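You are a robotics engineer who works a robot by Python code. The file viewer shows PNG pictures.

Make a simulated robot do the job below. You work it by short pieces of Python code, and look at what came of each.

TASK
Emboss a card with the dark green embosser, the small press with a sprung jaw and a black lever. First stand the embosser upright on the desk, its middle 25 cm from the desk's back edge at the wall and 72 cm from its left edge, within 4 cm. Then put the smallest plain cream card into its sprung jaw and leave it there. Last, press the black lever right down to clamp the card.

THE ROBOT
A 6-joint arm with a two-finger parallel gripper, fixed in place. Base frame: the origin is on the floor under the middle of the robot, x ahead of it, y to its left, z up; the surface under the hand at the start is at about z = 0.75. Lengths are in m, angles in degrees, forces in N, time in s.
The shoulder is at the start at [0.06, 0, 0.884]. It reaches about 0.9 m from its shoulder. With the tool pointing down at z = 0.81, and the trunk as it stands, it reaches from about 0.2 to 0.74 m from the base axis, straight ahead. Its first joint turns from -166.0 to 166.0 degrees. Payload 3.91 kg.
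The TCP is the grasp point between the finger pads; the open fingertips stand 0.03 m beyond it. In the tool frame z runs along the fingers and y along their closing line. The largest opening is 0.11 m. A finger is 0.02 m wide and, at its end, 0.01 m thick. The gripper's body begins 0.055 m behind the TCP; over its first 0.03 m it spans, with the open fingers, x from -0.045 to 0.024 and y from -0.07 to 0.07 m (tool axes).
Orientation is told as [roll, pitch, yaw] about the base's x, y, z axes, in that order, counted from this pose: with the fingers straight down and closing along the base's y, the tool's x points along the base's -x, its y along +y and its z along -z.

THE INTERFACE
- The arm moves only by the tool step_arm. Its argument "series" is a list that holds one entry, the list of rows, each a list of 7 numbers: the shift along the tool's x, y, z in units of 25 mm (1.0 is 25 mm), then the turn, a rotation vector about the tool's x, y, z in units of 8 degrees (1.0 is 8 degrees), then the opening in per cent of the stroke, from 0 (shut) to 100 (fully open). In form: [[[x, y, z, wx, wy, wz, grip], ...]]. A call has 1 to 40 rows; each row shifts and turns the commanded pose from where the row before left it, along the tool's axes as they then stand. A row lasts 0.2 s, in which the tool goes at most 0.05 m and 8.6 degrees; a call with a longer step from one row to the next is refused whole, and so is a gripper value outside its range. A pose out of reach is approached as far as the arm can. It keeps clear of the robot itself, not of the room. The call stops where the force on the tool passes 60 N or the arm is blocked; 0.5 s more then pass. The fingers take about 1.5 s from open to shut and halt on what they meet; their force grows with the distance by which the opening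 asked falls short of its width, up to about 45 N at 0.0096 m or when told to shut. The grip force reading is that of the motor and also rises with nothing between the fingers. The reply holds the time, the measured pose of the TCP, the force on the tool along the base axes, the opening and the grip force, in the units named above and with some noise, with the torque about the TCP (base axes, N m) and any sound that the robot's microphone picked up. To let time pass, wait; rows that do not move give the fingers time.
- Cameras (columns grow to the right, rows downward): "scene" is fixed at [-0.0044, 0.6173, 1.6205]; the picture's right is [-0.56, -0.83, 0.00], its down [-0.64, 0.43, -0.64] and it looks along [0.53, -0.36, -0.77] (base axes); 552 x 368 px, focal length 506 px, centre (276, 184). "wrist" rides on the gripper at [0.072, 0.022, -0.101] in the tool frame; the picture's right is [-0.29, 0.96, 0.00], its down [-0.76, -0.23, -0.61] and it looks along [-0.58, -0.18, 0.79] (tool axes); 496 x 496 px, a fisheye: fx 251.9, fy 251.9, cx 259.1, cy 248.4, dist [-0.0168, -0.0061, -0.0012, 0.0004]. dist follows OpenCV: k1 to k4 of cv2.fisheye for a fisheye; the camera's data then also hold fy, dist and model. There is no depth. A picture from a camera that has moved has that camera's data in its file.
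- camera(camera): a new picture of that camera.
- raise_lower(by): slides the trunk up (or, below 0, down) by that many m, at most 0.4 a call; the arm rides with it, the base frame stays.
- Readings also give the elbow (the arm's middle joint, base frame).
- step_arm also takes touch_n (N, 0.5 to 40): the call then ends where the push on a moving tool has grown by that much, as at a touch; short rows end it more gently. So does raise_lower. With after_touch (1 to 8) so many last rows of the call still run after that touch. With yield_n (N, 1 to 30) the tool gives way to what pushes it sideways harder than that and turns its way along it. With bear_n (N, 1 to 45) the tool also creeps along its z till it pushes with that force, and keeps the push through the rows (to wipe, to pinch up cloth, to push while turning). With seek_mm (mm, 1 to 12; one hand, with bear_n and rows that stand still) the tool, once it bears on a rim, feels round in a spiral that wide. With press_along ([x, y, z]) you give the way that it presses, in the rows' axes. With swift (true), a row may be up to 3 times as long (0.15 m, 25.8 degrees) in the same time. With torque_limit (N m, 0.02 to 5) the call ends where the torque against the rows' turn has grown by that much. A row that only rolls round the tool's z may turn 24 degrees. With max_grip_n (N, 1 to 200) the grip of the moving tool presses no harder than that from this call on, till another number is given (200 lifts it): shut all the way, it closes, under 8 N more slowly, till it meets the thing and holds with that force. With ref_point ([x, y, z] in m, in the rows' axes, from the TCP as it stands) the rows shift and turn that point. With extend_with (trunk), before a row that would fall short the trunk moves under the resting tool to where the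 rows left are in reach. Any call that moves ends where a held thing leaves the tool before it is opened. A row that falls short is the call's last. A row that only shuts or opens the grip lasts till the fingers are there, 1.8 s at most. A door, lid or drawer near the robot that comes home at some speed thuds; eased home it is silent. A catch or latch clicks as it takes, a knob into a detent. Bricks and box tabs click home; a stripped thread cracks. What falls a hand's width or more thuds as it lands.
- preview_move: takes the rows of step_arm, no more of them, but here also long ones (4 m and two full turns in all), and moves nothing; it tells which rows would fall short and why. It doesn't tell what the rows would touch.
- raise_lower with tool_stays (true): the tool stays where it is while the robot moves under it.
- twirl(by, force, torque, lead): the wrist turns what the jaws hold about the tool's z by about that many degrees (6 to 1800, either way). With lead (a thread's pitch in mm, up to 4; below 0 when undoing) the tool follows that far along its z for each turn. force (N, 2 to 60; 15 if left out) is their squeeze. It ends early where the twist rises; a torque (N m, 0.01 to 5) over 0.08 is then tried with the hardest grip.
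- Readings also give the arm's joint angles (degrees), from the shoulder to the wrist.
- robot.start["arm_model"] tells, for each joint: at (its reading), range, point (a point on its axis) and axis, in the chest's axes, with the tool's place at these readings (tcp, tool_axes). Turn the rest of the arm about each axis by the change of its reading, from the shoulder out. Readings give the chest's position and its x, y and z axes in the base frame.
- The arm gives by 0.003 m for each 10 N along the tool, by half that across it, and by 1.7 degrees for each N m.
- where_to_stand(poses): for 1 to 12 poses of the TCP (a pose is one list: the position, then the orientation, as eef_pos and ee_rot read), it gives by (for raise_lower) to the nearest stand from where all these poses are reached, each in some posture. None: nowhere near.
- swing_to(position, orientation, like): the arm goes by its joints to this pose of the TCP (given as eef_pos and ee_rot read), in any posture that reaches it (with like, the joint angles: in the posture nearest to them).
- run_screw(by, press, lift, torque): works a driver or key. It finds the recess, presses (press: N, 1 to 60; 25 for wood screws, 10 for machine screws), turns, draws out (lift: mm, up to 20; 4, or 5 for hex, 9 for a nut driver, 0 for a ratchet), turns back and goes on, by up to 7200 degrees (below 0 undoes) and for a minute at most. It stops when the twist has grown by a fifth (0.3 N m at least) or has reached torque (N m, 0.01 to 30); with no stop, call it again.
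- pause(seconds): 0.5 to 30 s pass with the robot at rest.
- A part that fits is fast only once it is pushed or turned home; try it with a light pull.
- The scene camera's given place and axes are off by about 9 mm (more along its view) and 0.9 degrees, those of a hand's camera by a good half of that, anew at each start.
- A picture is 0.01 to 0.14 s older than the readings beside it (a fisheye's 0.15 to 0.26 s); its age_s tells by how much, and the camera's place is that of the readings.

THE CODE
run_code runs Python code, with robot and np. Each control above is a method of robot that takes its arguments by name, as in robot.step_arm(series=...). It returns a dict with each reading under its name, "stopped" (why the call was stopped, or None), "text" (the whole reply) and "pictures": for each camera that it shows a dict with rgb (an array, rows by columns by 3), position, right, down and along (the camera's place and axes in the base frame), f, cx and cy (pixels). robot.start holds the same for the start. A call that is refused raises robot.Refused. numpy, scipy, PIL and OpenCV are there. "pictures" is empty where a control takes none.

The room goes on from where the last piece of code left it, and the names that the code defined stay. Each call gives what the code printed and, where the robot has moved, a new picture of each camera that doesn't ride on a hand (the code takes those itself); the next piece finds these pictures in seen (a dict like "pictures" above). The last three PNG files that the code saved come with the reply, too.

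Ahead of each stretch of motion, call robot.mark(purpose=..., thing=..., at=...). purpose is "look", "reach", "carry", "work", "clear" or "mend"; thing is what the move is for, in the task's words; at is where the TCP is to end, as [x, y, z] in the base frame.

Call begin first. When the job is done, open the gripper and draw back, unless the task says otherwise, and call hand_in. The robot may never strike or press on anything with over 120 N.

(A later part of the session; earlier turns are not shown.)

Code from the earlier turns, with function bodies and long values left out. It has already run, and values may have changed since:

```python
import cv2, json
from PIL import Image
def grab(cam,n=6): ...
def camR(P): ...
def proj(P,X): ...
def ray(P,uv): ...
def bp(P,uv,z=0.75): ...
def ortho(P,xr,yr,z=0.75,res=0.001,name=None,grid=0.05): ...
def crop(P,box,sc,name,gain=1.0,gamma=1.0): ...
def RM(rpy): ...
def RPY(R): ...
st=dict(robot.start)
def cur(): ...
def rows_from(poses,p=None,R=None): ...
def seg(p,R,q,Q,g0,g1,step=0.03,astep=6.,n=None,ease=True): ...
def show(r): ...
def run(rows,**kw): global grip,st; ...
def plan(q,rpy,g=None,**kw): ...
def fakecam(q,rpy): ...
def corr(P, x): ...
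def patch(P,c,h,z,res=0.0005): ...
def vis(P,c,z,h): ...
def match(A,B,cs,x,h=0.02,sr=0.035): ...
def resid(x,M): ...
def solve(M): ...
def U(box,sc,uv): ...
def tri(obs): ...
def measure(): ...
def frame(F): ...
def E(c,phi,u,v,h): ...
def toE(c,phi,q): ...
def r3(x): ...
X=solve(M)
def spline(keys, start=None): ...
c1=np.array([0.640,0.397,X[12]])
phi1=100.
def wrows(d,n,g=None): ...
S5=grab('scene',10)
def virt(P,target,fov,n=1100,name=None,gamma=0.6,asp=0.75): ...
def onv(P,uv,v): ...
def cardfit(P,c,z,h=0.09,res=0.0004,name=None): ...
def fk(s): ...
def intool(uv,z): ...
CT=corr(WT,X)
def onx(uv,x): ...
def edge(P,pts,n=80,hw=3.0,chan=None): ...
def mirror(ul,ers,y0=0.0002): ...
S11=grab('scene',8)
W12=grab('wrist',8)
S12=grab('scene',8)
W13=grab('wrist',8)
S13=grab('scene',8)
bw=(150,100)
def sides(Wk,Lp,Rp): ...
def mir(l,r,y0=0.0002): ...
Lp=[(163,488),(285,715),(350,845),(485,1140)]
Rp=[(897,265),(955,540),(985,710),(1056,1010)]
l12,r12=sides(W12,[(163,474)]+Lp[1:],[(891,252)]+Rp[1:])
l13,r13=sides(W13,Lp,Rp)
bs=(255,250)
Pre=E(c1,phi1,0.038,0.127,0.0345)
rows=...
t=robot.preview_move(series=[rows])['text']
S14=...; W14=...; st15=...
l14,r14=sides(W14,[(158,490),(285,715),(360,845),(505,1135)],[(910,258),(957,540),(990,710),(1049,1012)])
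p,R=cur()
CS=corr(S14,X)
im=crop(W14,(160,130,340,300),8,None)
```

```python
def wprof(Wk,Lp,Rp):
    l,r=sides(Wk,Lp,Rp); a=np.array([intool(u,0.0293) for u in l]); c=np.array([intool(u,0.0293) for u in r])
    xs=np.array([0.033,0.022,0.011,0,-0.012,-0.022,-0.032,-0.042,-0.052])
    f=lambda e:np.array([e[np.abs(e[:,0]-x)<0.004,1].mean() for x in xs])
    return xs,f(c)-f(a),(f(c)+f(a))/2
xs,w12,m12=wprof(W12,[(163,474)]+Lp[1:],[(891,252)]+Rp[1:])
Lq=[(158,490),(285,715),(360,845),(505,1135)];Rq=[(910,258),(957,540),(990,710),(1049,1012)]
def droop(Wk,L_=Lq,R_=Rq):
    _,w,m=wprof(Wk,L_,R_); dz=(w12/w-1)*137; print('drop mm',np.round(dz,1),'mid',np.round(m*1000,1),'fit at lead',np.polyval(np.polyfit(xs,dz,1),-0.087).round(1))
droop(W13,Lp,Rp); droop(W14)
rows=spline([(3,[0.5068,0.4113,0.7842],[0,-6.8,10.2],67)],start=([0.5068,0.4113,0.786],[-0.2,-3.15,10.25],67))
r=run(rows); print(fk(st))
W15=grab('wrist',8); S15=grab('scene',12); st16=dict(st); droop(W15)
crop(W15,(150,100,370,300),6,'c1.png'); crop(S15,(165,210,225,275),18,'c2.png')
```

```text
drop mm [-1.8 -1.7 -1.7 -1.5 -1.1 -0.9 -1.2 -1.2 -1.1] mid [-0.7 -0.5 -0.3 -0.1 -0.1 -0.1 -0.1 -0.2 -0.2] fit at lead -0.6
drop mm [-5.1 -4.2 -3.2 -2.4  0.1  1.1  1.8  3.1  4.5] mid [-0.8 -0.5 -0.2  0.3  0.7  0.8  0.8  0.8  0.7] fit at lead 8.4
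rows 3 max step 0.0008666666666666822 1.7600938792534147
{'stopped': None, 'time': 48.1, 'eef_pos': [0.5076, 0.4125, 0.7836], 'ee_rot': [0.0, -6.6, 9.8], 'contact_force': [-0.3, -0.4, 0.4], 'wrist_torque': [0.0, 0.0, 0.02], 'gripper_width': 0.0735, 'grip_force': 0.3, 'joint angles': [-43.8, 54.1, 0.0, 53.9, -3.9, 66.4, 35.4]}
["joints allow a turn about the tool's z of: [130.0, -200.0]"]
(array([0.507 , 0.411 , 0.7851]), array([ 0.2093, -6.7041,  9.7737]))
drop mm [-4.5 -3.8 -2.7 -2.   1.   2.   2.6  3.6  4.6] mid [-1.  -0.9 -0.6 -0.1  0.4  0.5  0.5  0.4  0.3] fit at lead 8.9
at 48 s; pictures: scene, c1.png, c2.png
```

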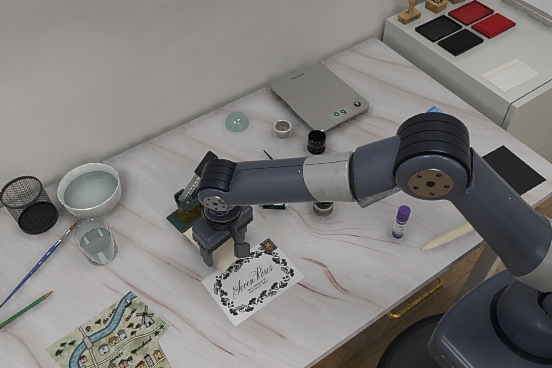

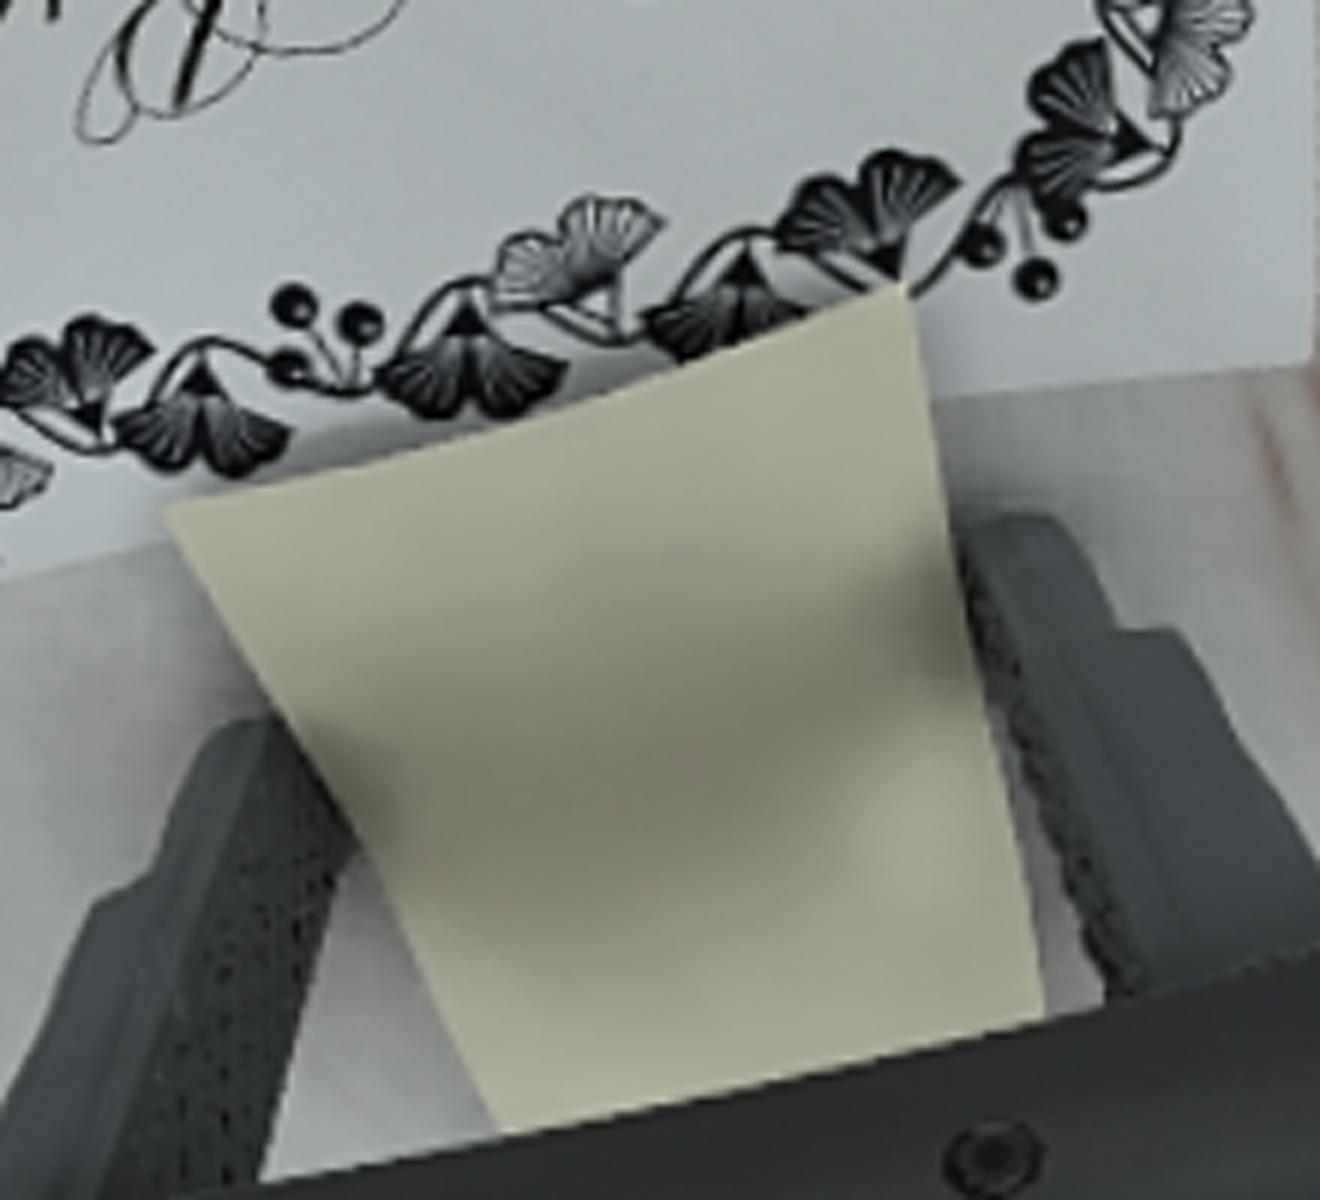

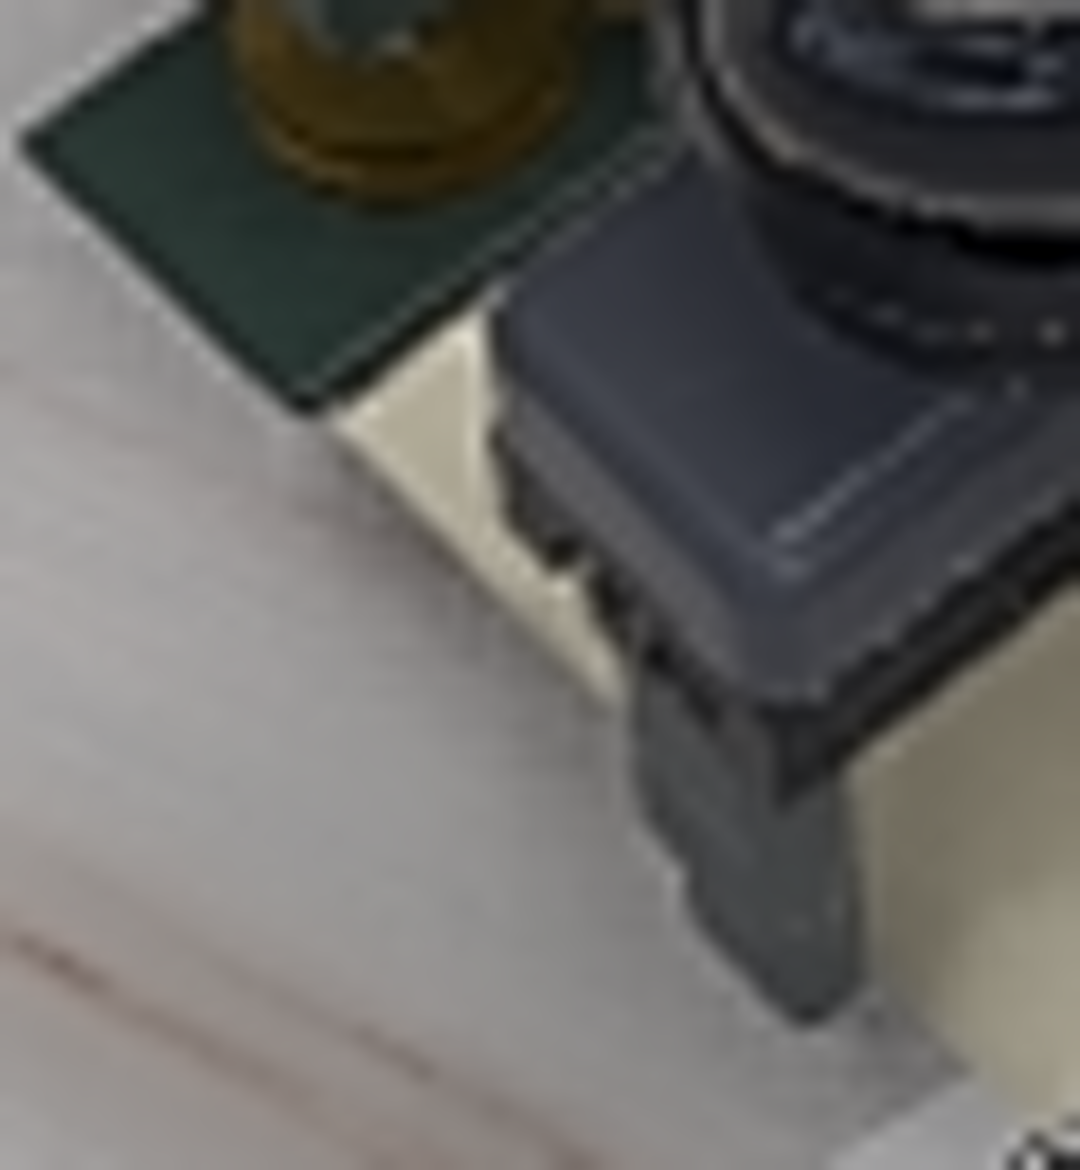

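```python
st=robot.pause(seconds=0.5); show(st); print(fk(st))
W16=grab('wrist',10); S16=grab('scene',16); st17=dict(st); droop(W16)
for Sk,s,side,lead in [(S14,st15,[(352,460),(610,705)],[(352,460),(465,372)]),(S15,st16,[(330,425),(610,695)],[(330,425),(490,305)]),(S16,st17,[(330,425),(610,695)],[(330,425),(490,305)])]:
    CS=corr(Sk,X); es=edge(Sk,[U((165,210),18,u) for u in side],n=5,hw=1.8); el=edge(Sk,[U((165,210),18,u) for u in lead],n=3,hw=1.8)
    p=np.array(s['eef_pos']);R=RM(s['ee_rot'])
    print('side',np.round(np.array([R.T@(bp(CS,u,0.758)-p) for u in es]).T*1000,1).tolist()); print('lead',np.round(np.array([R.T@(bp(CS,u,0.758)-p) for u in el]).T*1000,1).tolist())
for Wk in (W12,W13,W14,W15,W16):
    e=edge(Wk,[U(bw,6,u) for u in [(160,495),(560,392),(903,270)]],n=9,hw=5); print(np.round(np.array([intool(u,0.025)[0] for u in e])*1000,1))
crop(W16,(150,100,370,300),6,'c1.png')
im=crop(S16,(165,210,225,275),18,None); p,R=cur(); CS=corr(S16,X)
for x in(-.01,.01):
    for y in(.037,.047):
        q=(proj(CS,p+R@[x,y,.03])-[165,210]+.5)*18; cv2.circle(im,tuple(q.astype(int)),4,(255,0,0),-1)
for z in (0.028,0.032,0.036,0.040):
    q=(proj(CS,p+R@[-0.0895,0.0383,z])-[165,210]+.5)*18; cv2.circle(im,tuple(q.astype(int)),3,(0,0,255),-1)
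Image.fromarray(im).save('c2.png')
```

```text
{'stopped': None, 'time': 48.6, 'eef_pos': [0.5074, 0.4122, 0.784], 'ee_rot': [0.0, -6.6, 9.8], 'contact_force': [0.5, 0.5, -0.3], 'wrist_torque': [-0.02, -0.01, 0.01], 'gripper_width': 0.0735, 'grip_force': 0.2, 'joint angles': [-43.8, 54.1, 0.0, 54.0, -3.9, 66.4, 35.4]}
['mean force: [0.26, -0.14, 0.06]']
(array([0.5066, 0.4106, 0.7846]), array([ 0.153 , -6.6212,  9.7802]))
drop mm [-5.1 -4.3 -3.2 -2.5 -0.   1.1  2.   3.3  4.4] mid [-1.3 -1.2 -0.9 -0.3  0.1  0.2  0.2  0.1  0.1] fit at lead 8.5
side [[-83.4, -73.3, -63.2, -53.4, -43.6], [38.1, 38.5, 38.6, 38.4, 38.3], [32.4, 31.8, 31.3, 30.7, 30.2]]
lead [[-88.2, -88.6, -88.9], [35.0, 29.7, 24.5], [32.6, 32.7, 32.7]]
side [[-85.8, -74.6, -63.4, -52.4, -41.6], [36.5, 36.5, 37.3, 37.2, 36.7], [35.7, 34.4, 33.1, 31.8, 30.6]]
lead [[-90.4, -90.7, -90.9], [33.4, 24.8, 16.2], [36.2, 36.3, 36.3]]
side [[-86.1, -74.9, -63.6, -52.6, -41.8], [36.5, 36.4, 37.3, 37.2, 37.2], [36.1, 34.8, 33.5, 32.3, 31.0]]
lead [[-90.5, -90.9, -91.2], [33.7, 25.1, 16.5], [36.6, 36.7, 36.7]]
[40.  39.7 38.8 38.3 38.3 38.6 39.2 40.1 40.7]
[39.3 38.3 37.4 37.  36.8 37.3 37.9 38.8 39.8]
[39.7 38.3 37.2 36.6 36.8 37.  37.8 39.  40.3]
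[37.8 36.4 35.2 34.7 34.7 35.1 36.1 37.  38.2]
[39.  37.5 36.4 35.9 35.9 36.3 37.3 38.3 39.5]
at 49 s; pictures: scene, c1.png, c2.png
```

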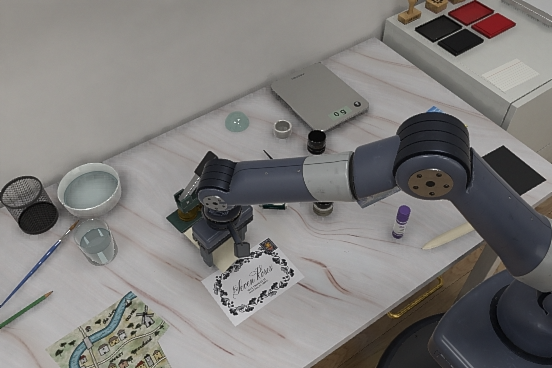

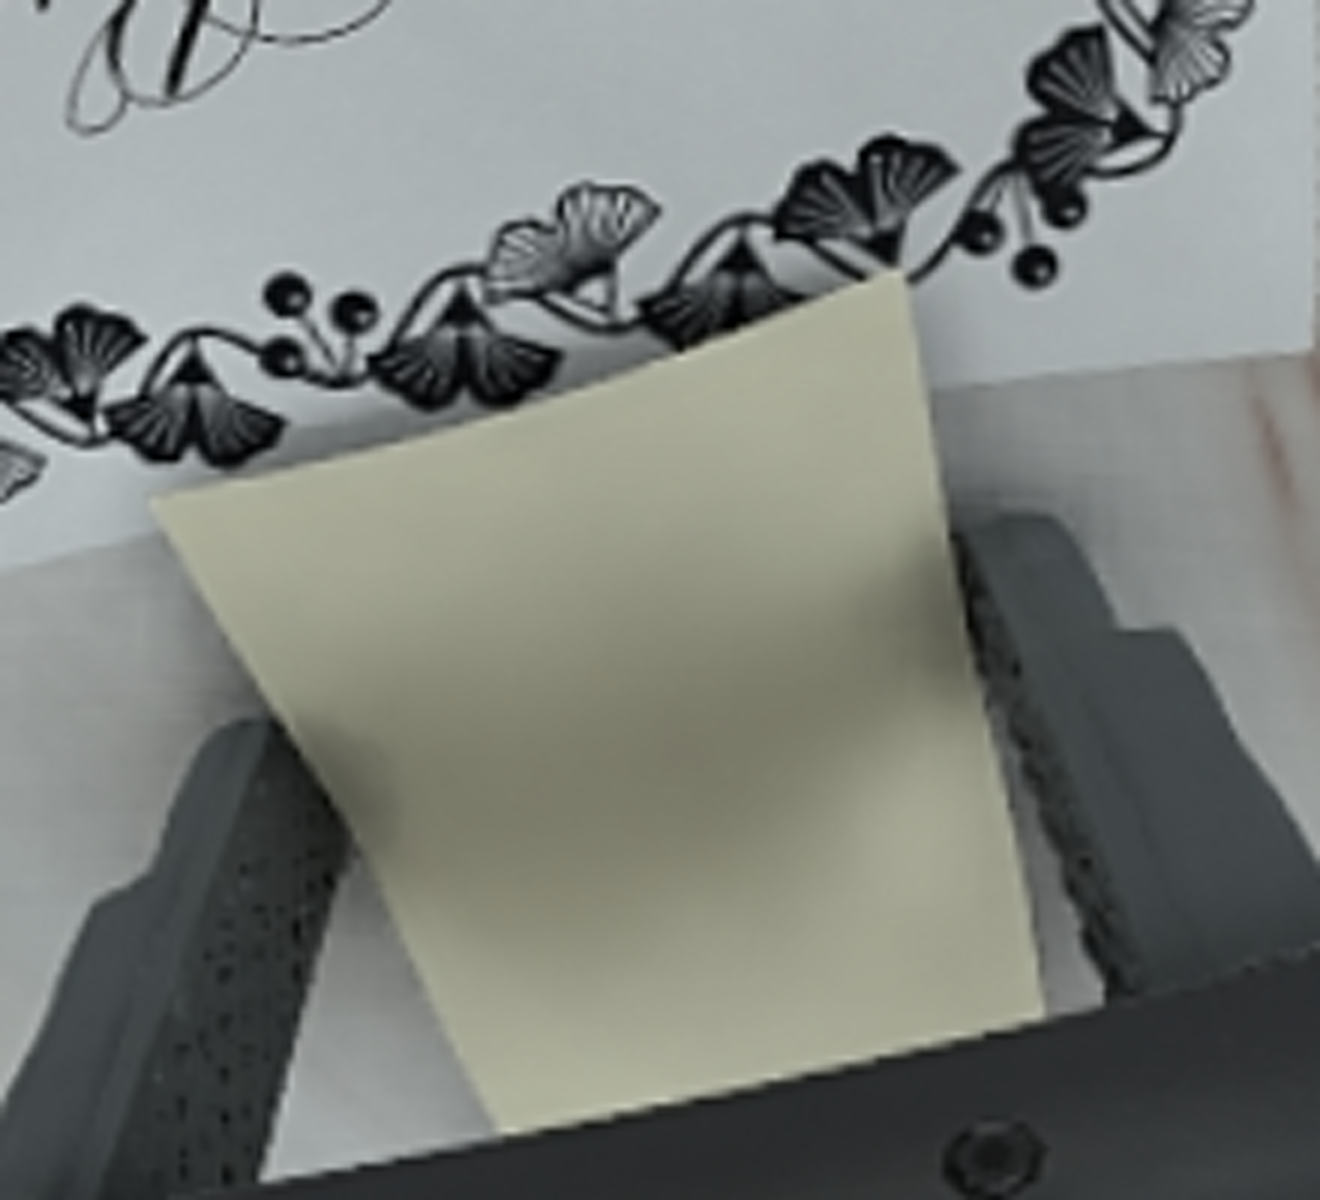

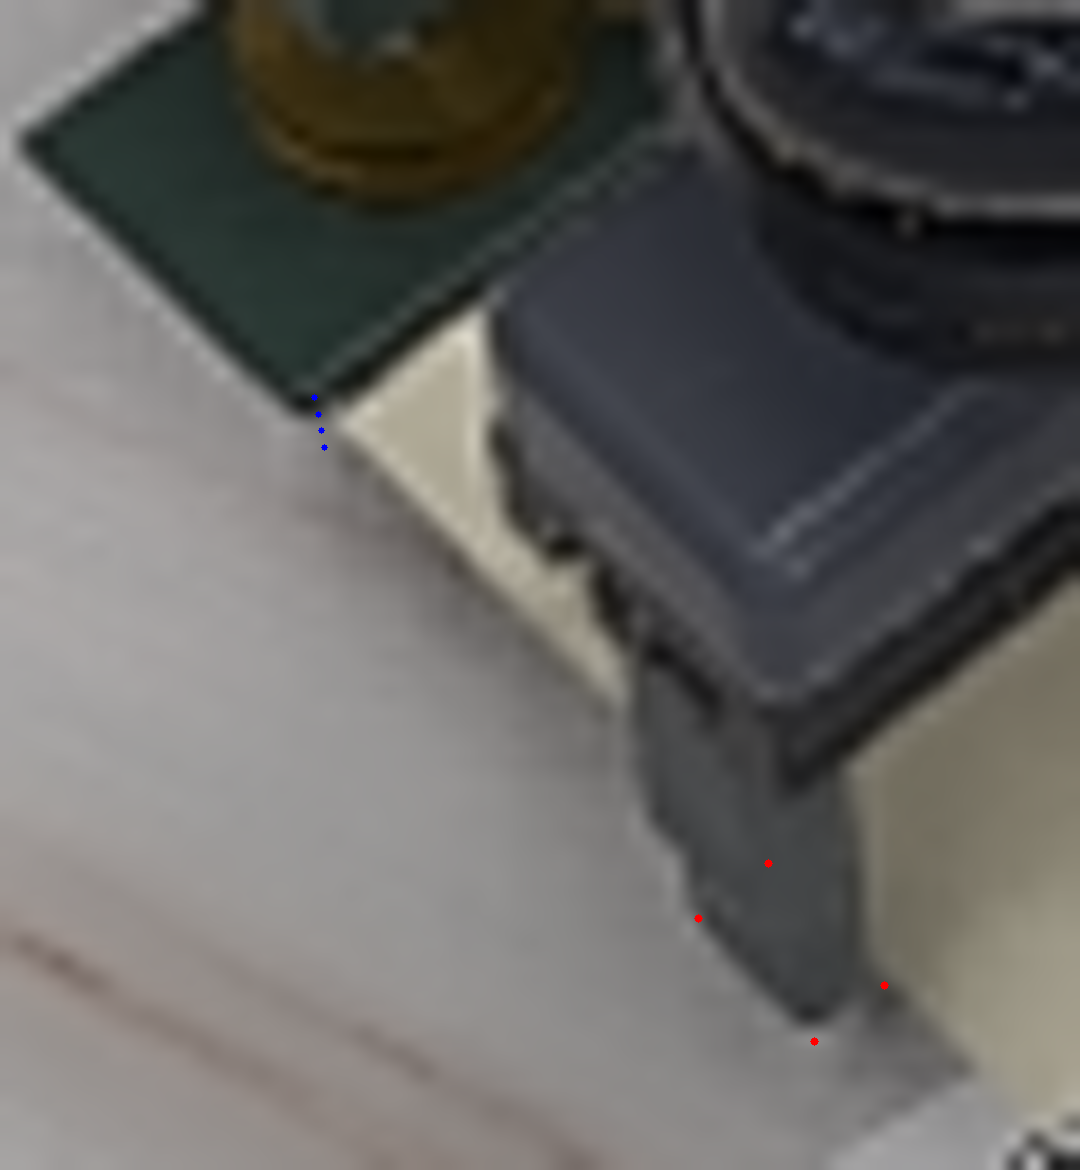

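```python
fw=np.array([np.cos(np.radians(10)),np.sin(np.radians(10)),0]); p=np.array([0.5075,0.4123,0.7838]); print(toE(c1,phi1,p))
rows=spline([(2,p+fw*0.004,[0,-7.7,9.9],67),(6,p+fw*0.023,[0,-7.7,9.9],67)],start=(p,[0.05,-6.6,9.8],67))+[[0,0,0,0,0,0,67]]
r=run(rows); print(fk(st),toE(c1,phi1,st['eef_pos']))
W17=grab('wrist',8); S17=grab('scene',16); st18=dict(st); droop(W17)
def rear(Wk):
    e=edge(Wk,[U(bw,6,u) for u in [(160,495),(560,392),(903,270)]],n=9,hw=5); print('rear',np.round(np.array([intool(u,0.025)[0] for u in e])*1000,1))
rear(W17)
crop(W17,(150,100,370,300),6,'c1.png'); crop(S17,(160,195,225,265),16,'c2.png',gamma=0.8)
```

```text
[0.0381 0.1278 0.0338]
rows 8 max step 0.004245922087890908 0.5525628612900588
{'stopped': None, 'time': 50.5, 'eef_pos': [0.531, 0.4161, 0.7846], 'ee_rot': [-0.1, -7.6, 9.8], 'contact_force': [-0.2, -0.3, -0.8], 'wrist_torque': [-0.02, 0.03, -0.02], 'gripper_width': 0.0735, 'grip_force': 0.2, 'joint angles': [-42.8, 56.8, 0.0, 49.0, -4.4, 67.8, 34.4]}
["joints allow a turn about the tool's z of: [130.0, -200.0]"]
(array([0.529 , 0.4145, 0.7843]), array([ 0.1041, -7.657 ,  9.8274])) [0.0377 0.104  0.0346]
drop mm [-4.9 -4.  -3.1 -2.2  0.4  1.6  2.3  3.4  4.7] mid [-1.1 -0.9 -0.5 -0.1  0.4  0.5  0.5  0.4  0.4] fit at lead 8.8
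rear [38.6 37.1 36.1 35.5 35.5 35.9 36.7 37.8 39.1]
at 51 s; pictures: scene, c1.png, c2.png
```

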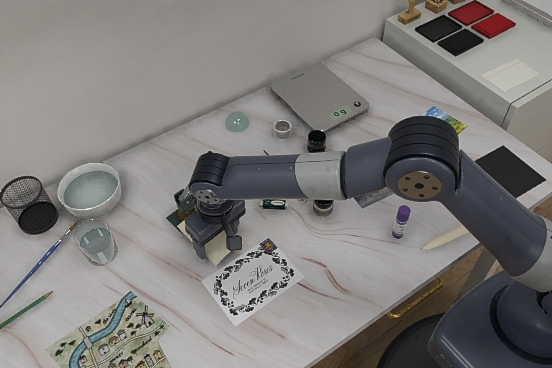

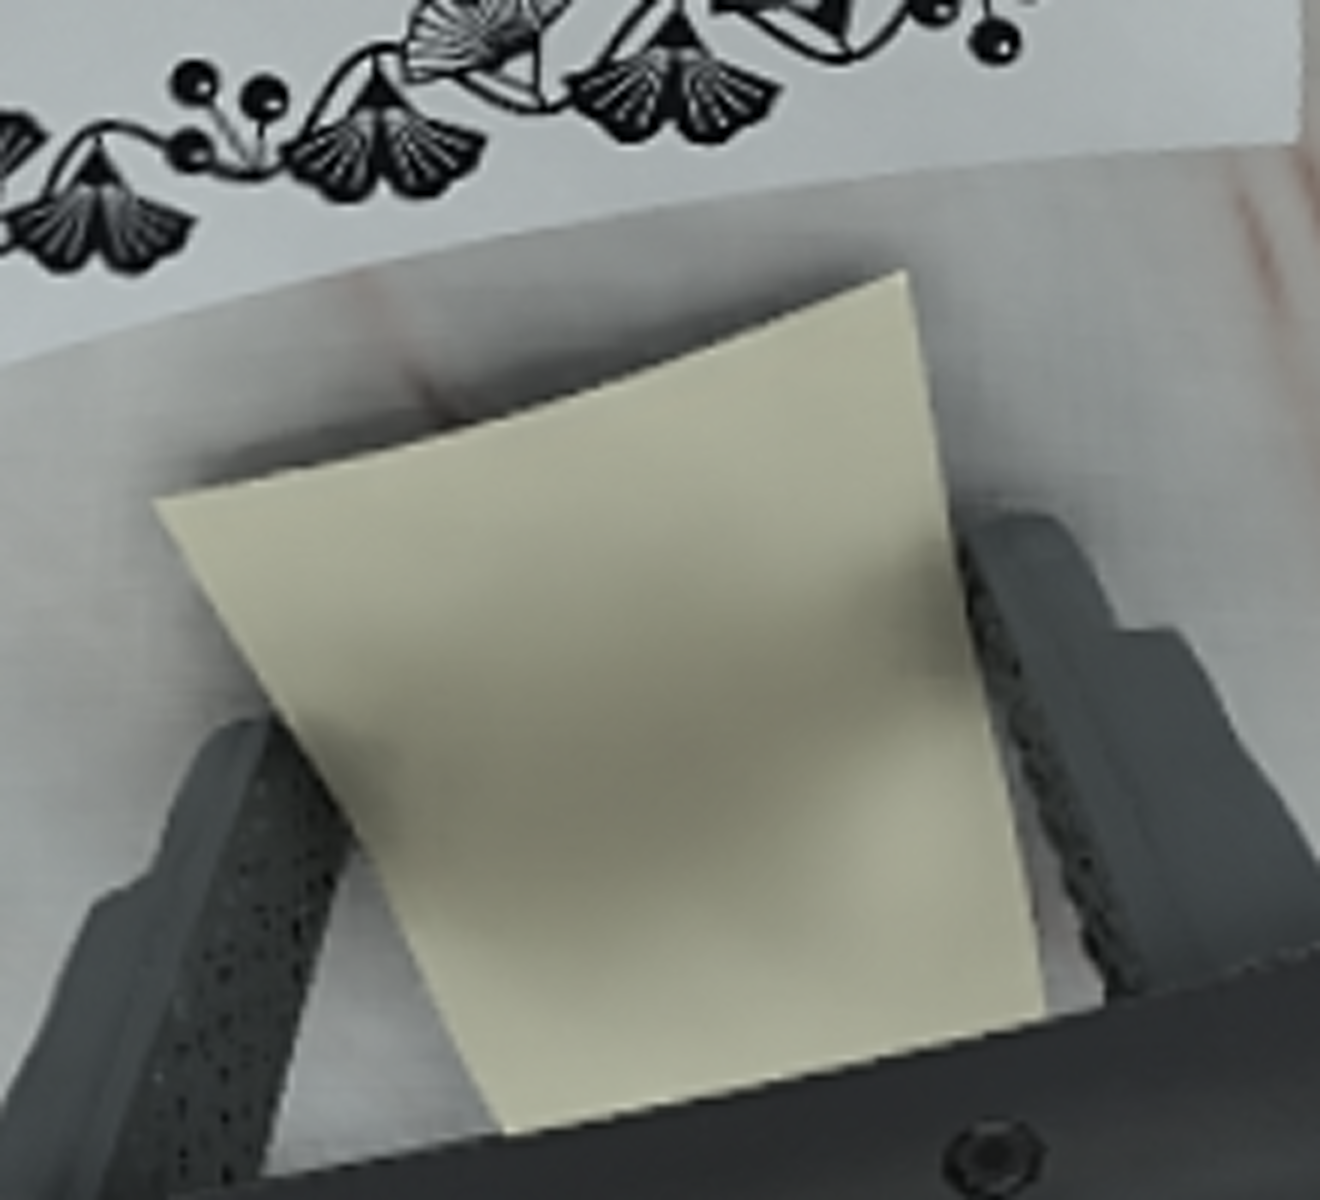

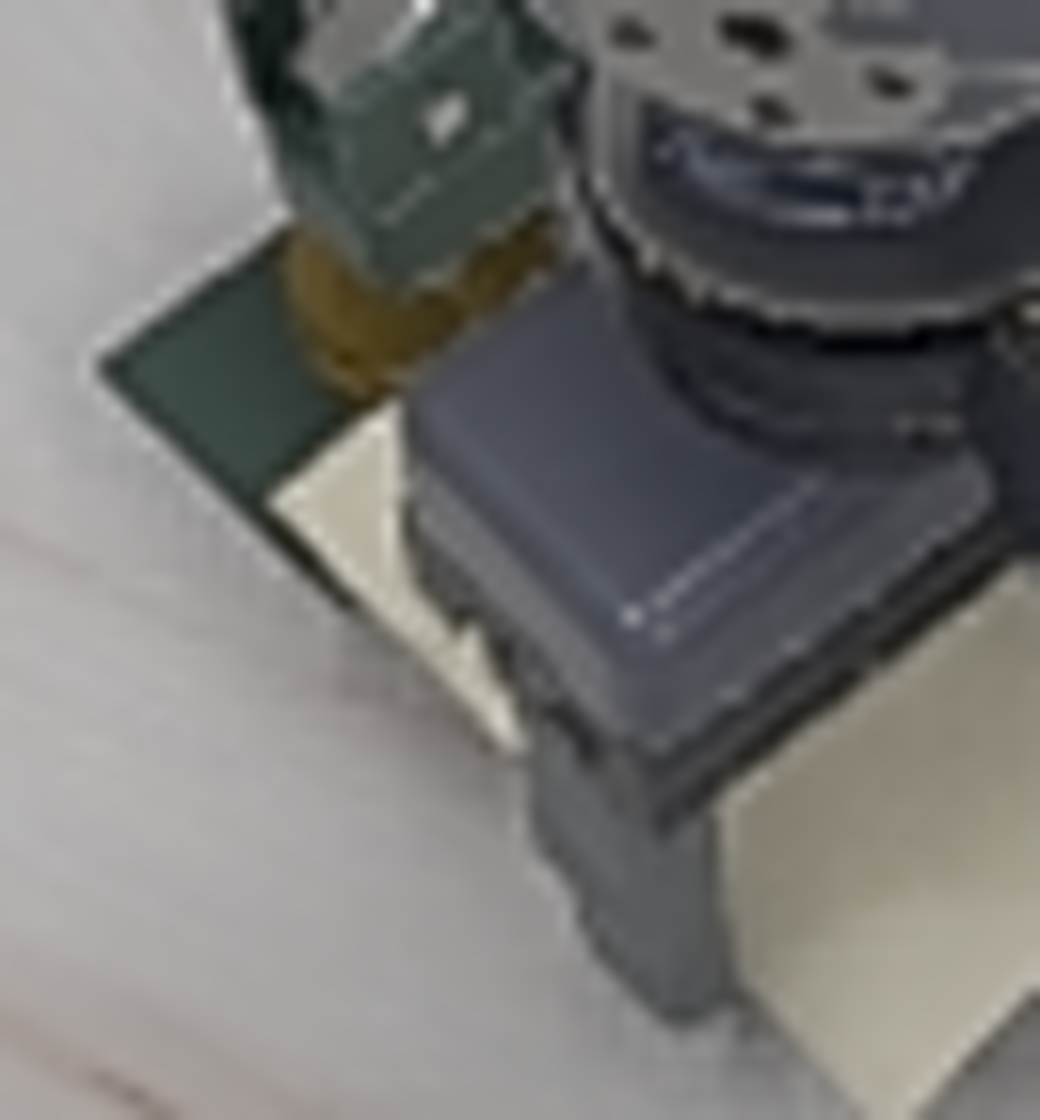

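```python
p=np.array(st['eef_pos'])
rows=spline([(9,p+fw*0.040+[0,0,-0.0008],st['ee_rot'],67)])+[[0,0,0,0,0,0,67]]
r=run(rows); print(fk(st),toE(c1,phi1,st['eef_pos']))
W18=grab('wrist',8); S18=grab('scene',16); st19=dict(st); droop(W18); rear(W18)
crop(W18,(150,100,370,300),6,'c1.png'); crop(S18,(155,185,220,255),16,'c2.png',gamma=0.8)
```

```text
rows 9 max step 0.006640559538023747 0.0
{'stopped': None, 'time': 52.6, 'eef_pos': [0.571, 0.4232, 0.7825], 'ee_rot': [-0.1, -7.6, 9.8], 'contact_force': [0.0, -0.3, -0.3], 'wrist_torque': [0.0, -0.01, 0.02], 'gripper_width': 0.0735, 'grip_force': 0.0, 'joint angles': [-40.8, 63.2, 0.0, 36.6, -4.0, 73.6, 31.9]}
["joints allow a turn about the tool's z of: [140.0, -200.0]"]
(array([0.5689, 0.4212, 0.7844]), array([ 0.1368, -7.6878,  9.7987])) [0.0378 0.0634 0.0325]
drop mm [-5.1 -4.2 -3.3 -2.3  0.4  1.3  2.   5.4  7.9] mid [-1.5 -1.4 -1.1 -0.4  0.   0.1  0.   0.5  0.9] fit at lead 11.6
rear [38.1 36.7 35.7 35.1 35.2 35.6 36.5 37.7 38.9]
at 53 s; pictures: scene, c1.png, c2.png
```

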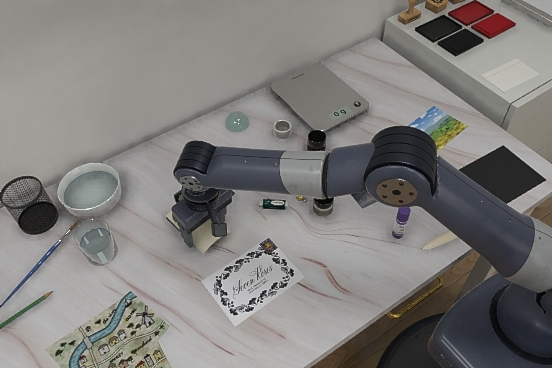

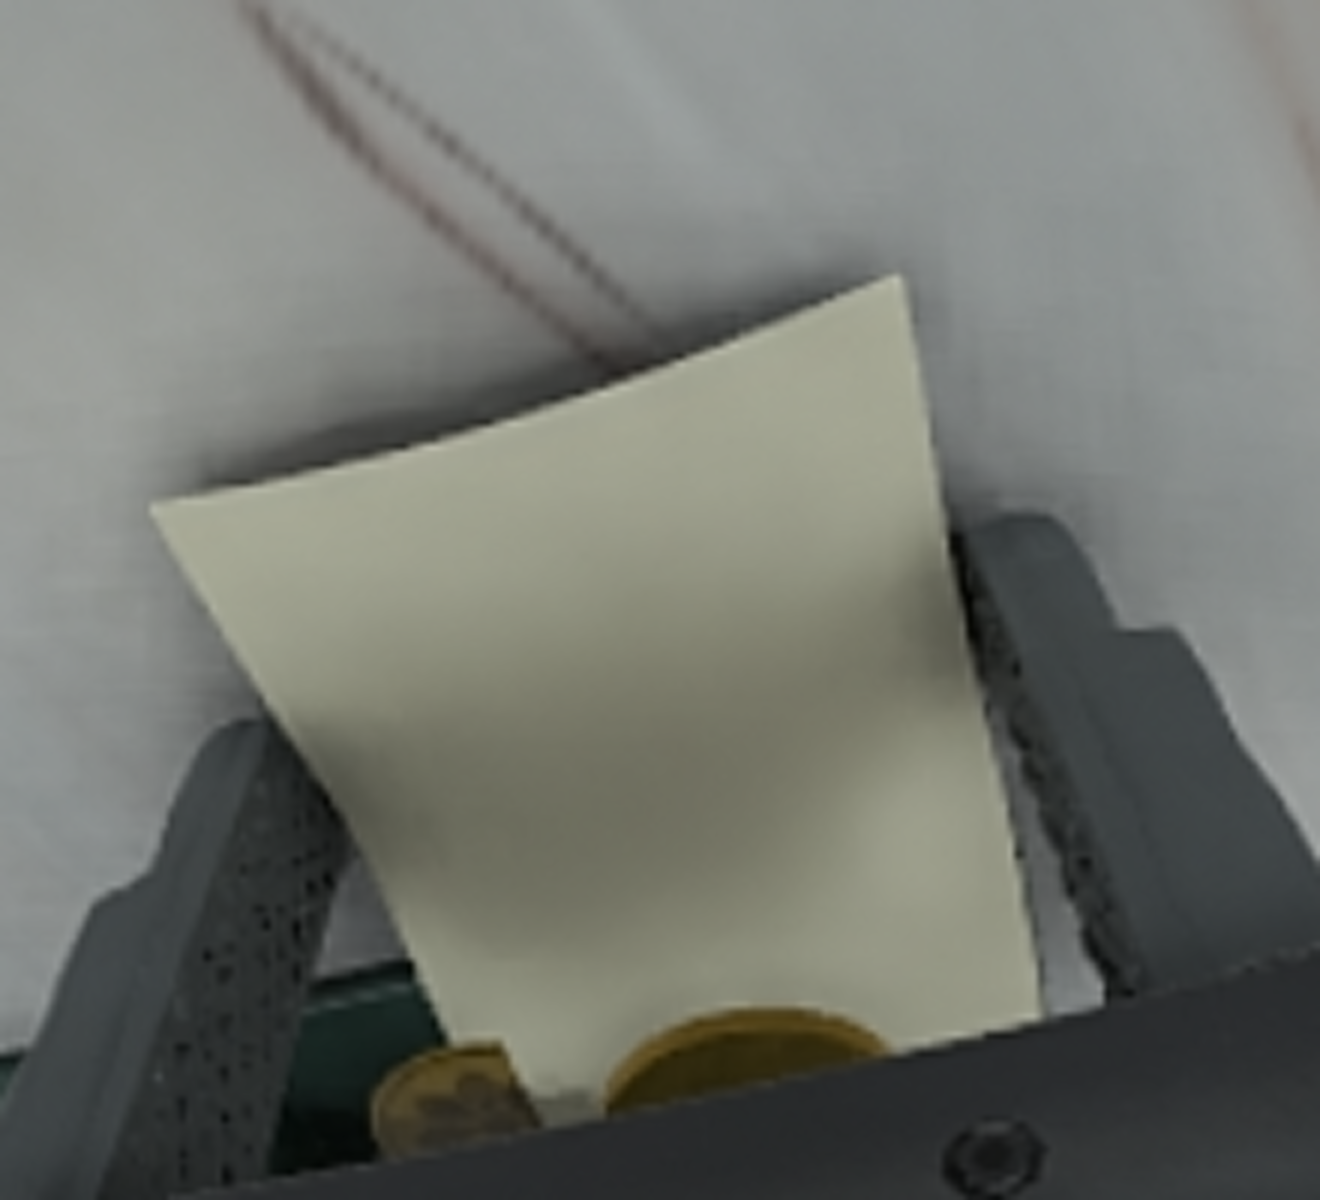

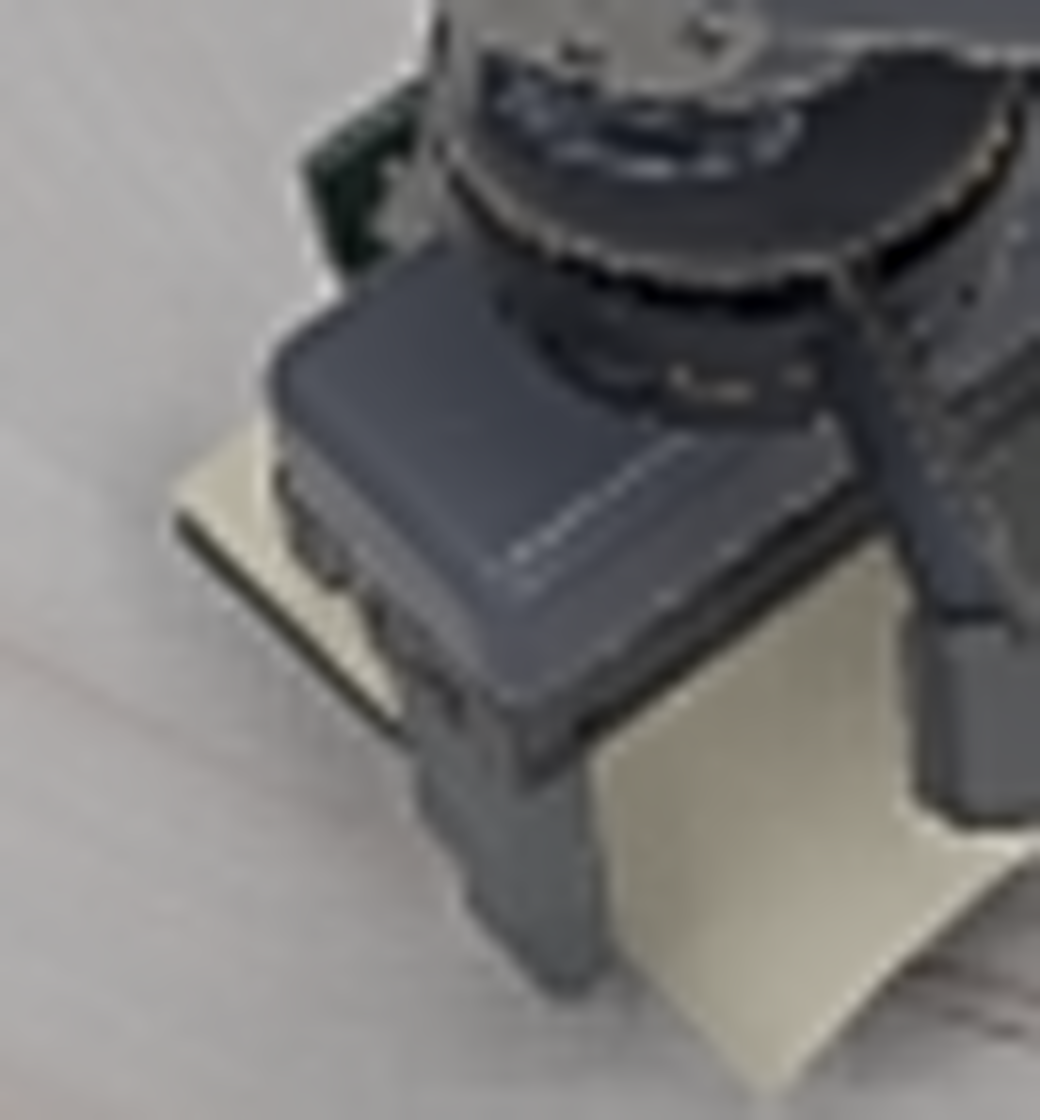

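```python
p,R=cur(); Cw=dict(CT); Cw['position']=p+R@CT['position']; Cw['right'],Cw['down'],Cw['along']=camR(CT)@R.T
vb=toE(c1,phi1,bp(Cw,U(bw,6,(360,972)),0.750)); print('base edge',vb,'die',toE(c1,phi1,bp(Cw,U(bw,6,(745,1007)),0.764)),'finger front',toE(c1,phi1,p+R@[-0.01,-0.04,0.03]))
adv=min(0.020,toE(c1,phi1,p+R@[-0.01,-0.04,0.03])[1]-vb[1]-0.0025); print(adv)
rows=spline([(6,p+fw*adv+[0,0,0.0005],st['ee_rot'],67)])+[[0,0,0,0,0,0,67]]
t=robot.preview_move(series=[rows])['text']; print(t)
r=run(rows,touch_n=4); print(toE(c1,phi1,st['eef_pos']))
W19=grab('wrist',8); S19=grab('scene',10); st20=dict(st); rear(W19)
crop(W19,(150,100,370,300),6,'c1.png'); crop(S19,(150,180,220,255),15,'c2.png',gamma=0.8)
```

```text
base edge [-0.0094  0.0265  0.    ] die [0.0389 0.0199 0.014 ] finger front [-0.0023  0.0497  0.0042]
0.02
rows 6 max step 0.0048163192094196755 0.0
every row is in reach
{'stopped': None, 'time': 54.3, 'eef_pos': [0.5897, 0.4263, 0.7842], 'ee_rot': [-0.1, -7.6, 9.8], 'contact_force': [0.4, 0.0, -0.1], 'wrist_torque': [-0.02, 0.0, 0.03], 'gripper_width': 0.0735, 'grip_force': 1.2, 'joint angles': [-39.9, 67.1, 0.0, 28.7, -3.9, 77.5, 30.8]}
["joints allow a turn about the tool's z of: [140.0, -200.0]"]
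[0.0376 0.0444 0.0342]
rear [37.4 35.8 34.8 34.2 34.3 34.8 35.9 37.1 38.6]
at 54 s; pictures: scene, c1.png, c2.png
```

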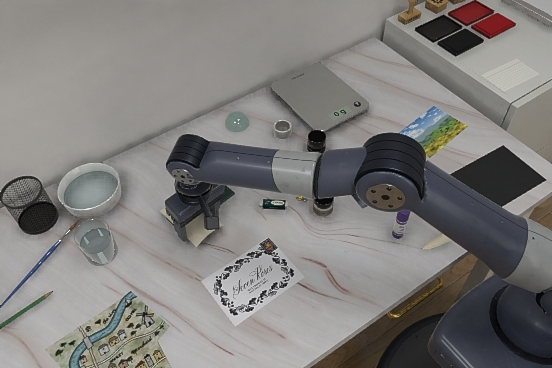

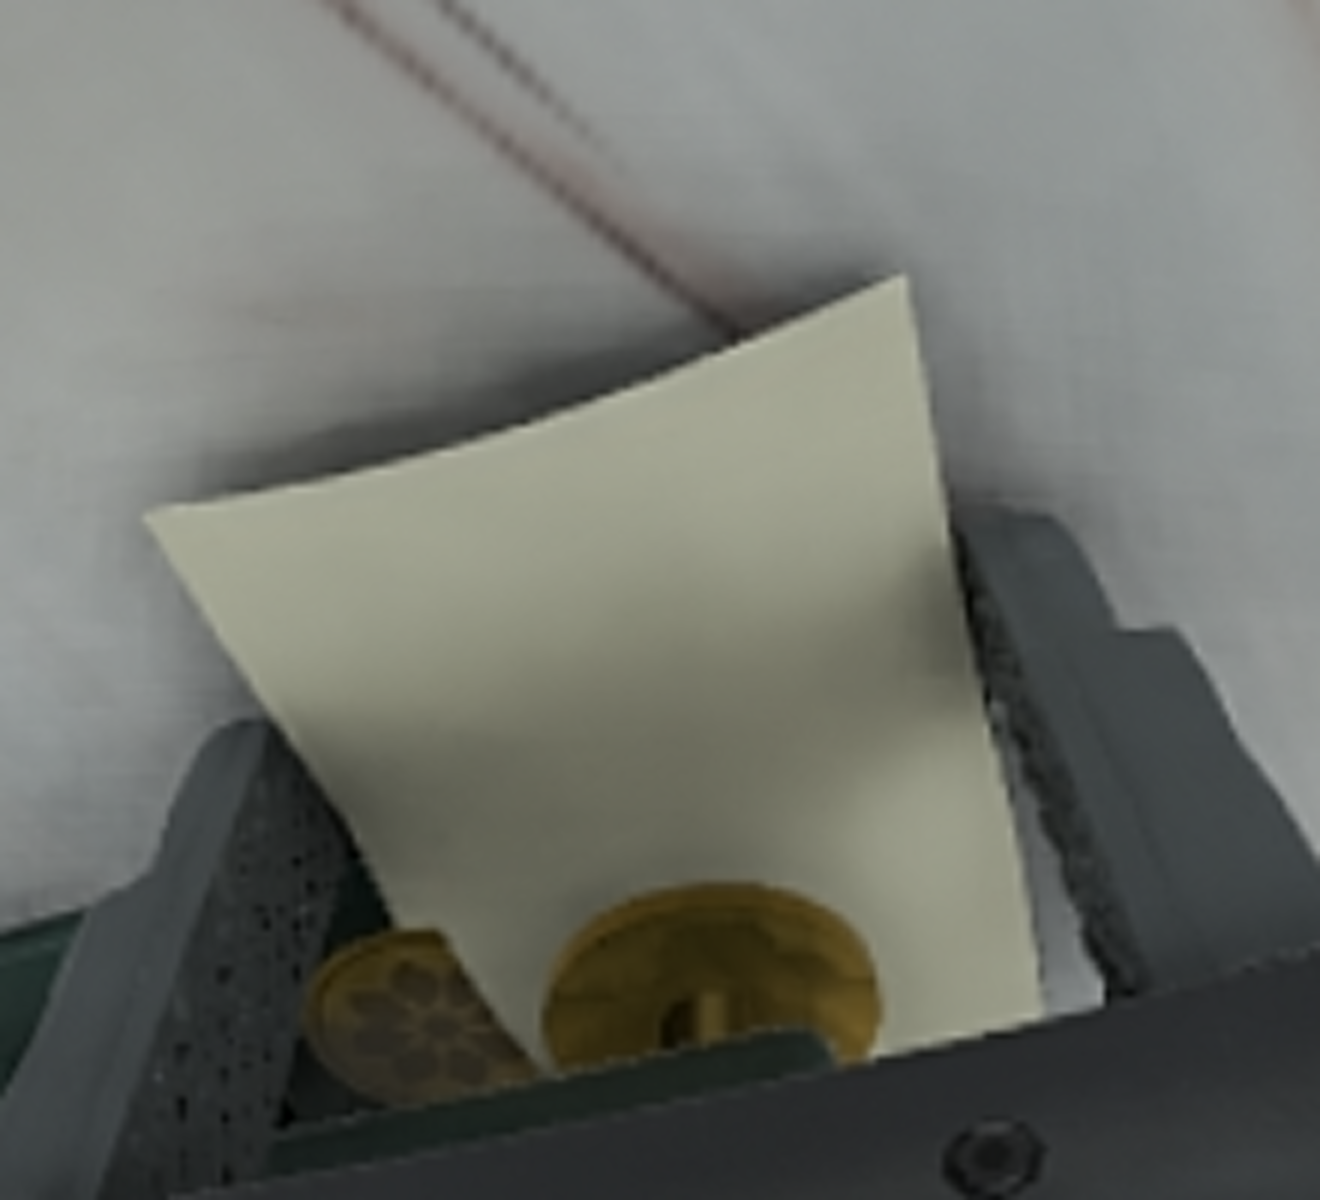

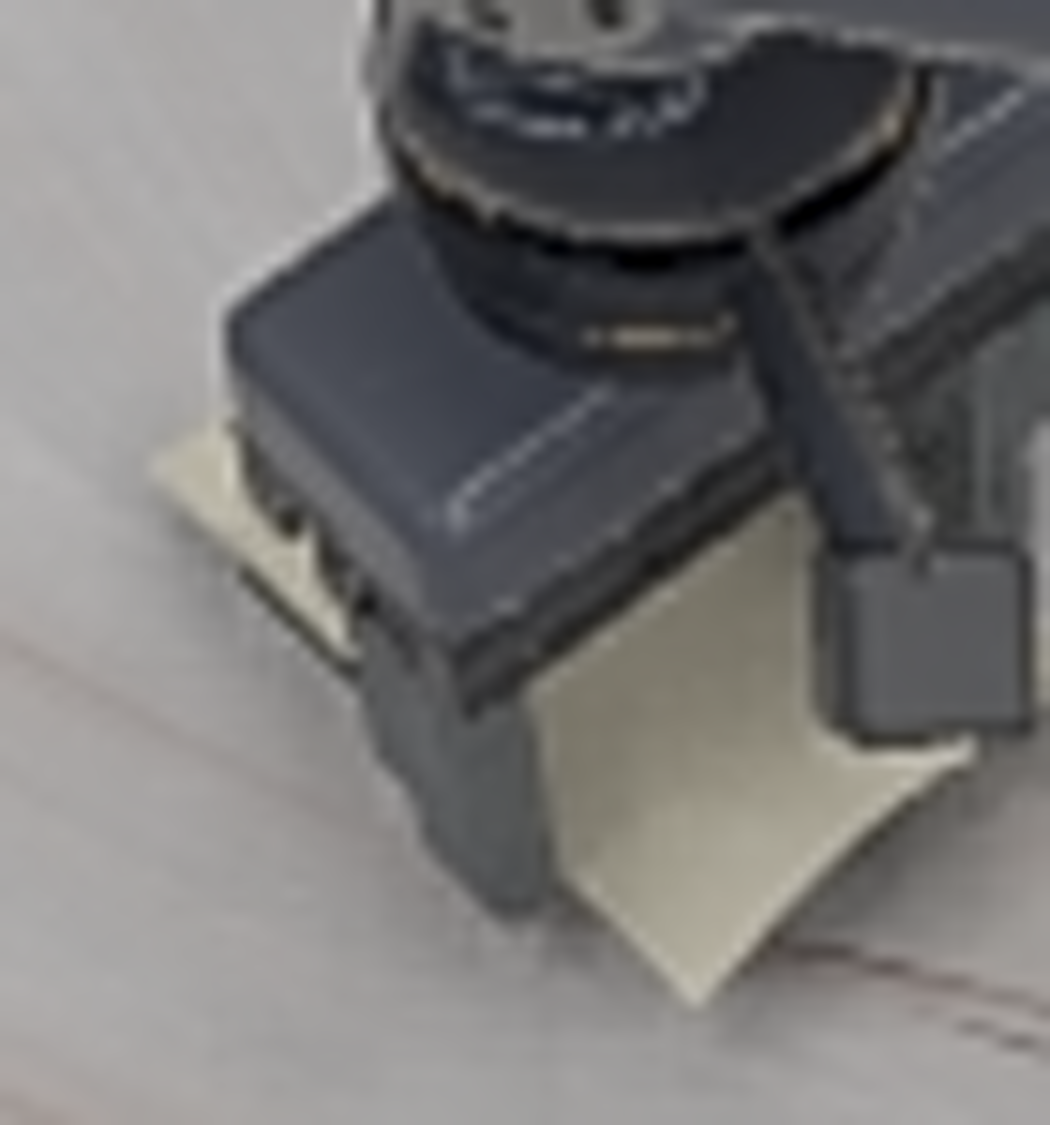

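```python
p,R=cur(); up=E(c1,phi1,0.036,0.066,0.085)
robot.mark(purpose='clear',thing='smallest plain cream card',at=[float(v) for v in up])
rows=[[0,0,0,0,0,0,72],[0,0,0,0,0,0,84]]+spline([(6,up,[0,-12,10],84)],start=(p,st['ee_rot'],84))
r=run(rows)
W20=grab('wrist',8); S20=grab('scene',10); st21=dict(st)
crop(W20,(100,100,370,320),5,'c1.png',gamma=0.8); crop(S20,(140,150,260,265),9,'c2.png',gamma=0.8)
```

```text
rows 6 max step 0.013290235265878704 1.0608221309678134
{'stopped': None, 'time': 56.8, 'eef_pos': [0.5692, 0.4198, 0.8334], 'ee_rot': [0.2, -12.1, 10.2], 'contact_force': [-0.5, 0.1, 0.4], 'wrist_torque': [0.0, -0.02, 0.0], 'gripper_width': 0.0929, 'grip_force': 0.1, 'joint angles': [-41.4, 57.5, 0.0, 39.1, -6.3, 72.9, 32.5]}
["joints allow a turn about the tool's z of: [140.0, -200.0]"]
at 57 s; pictures: scene, c1.png, c2.png
```

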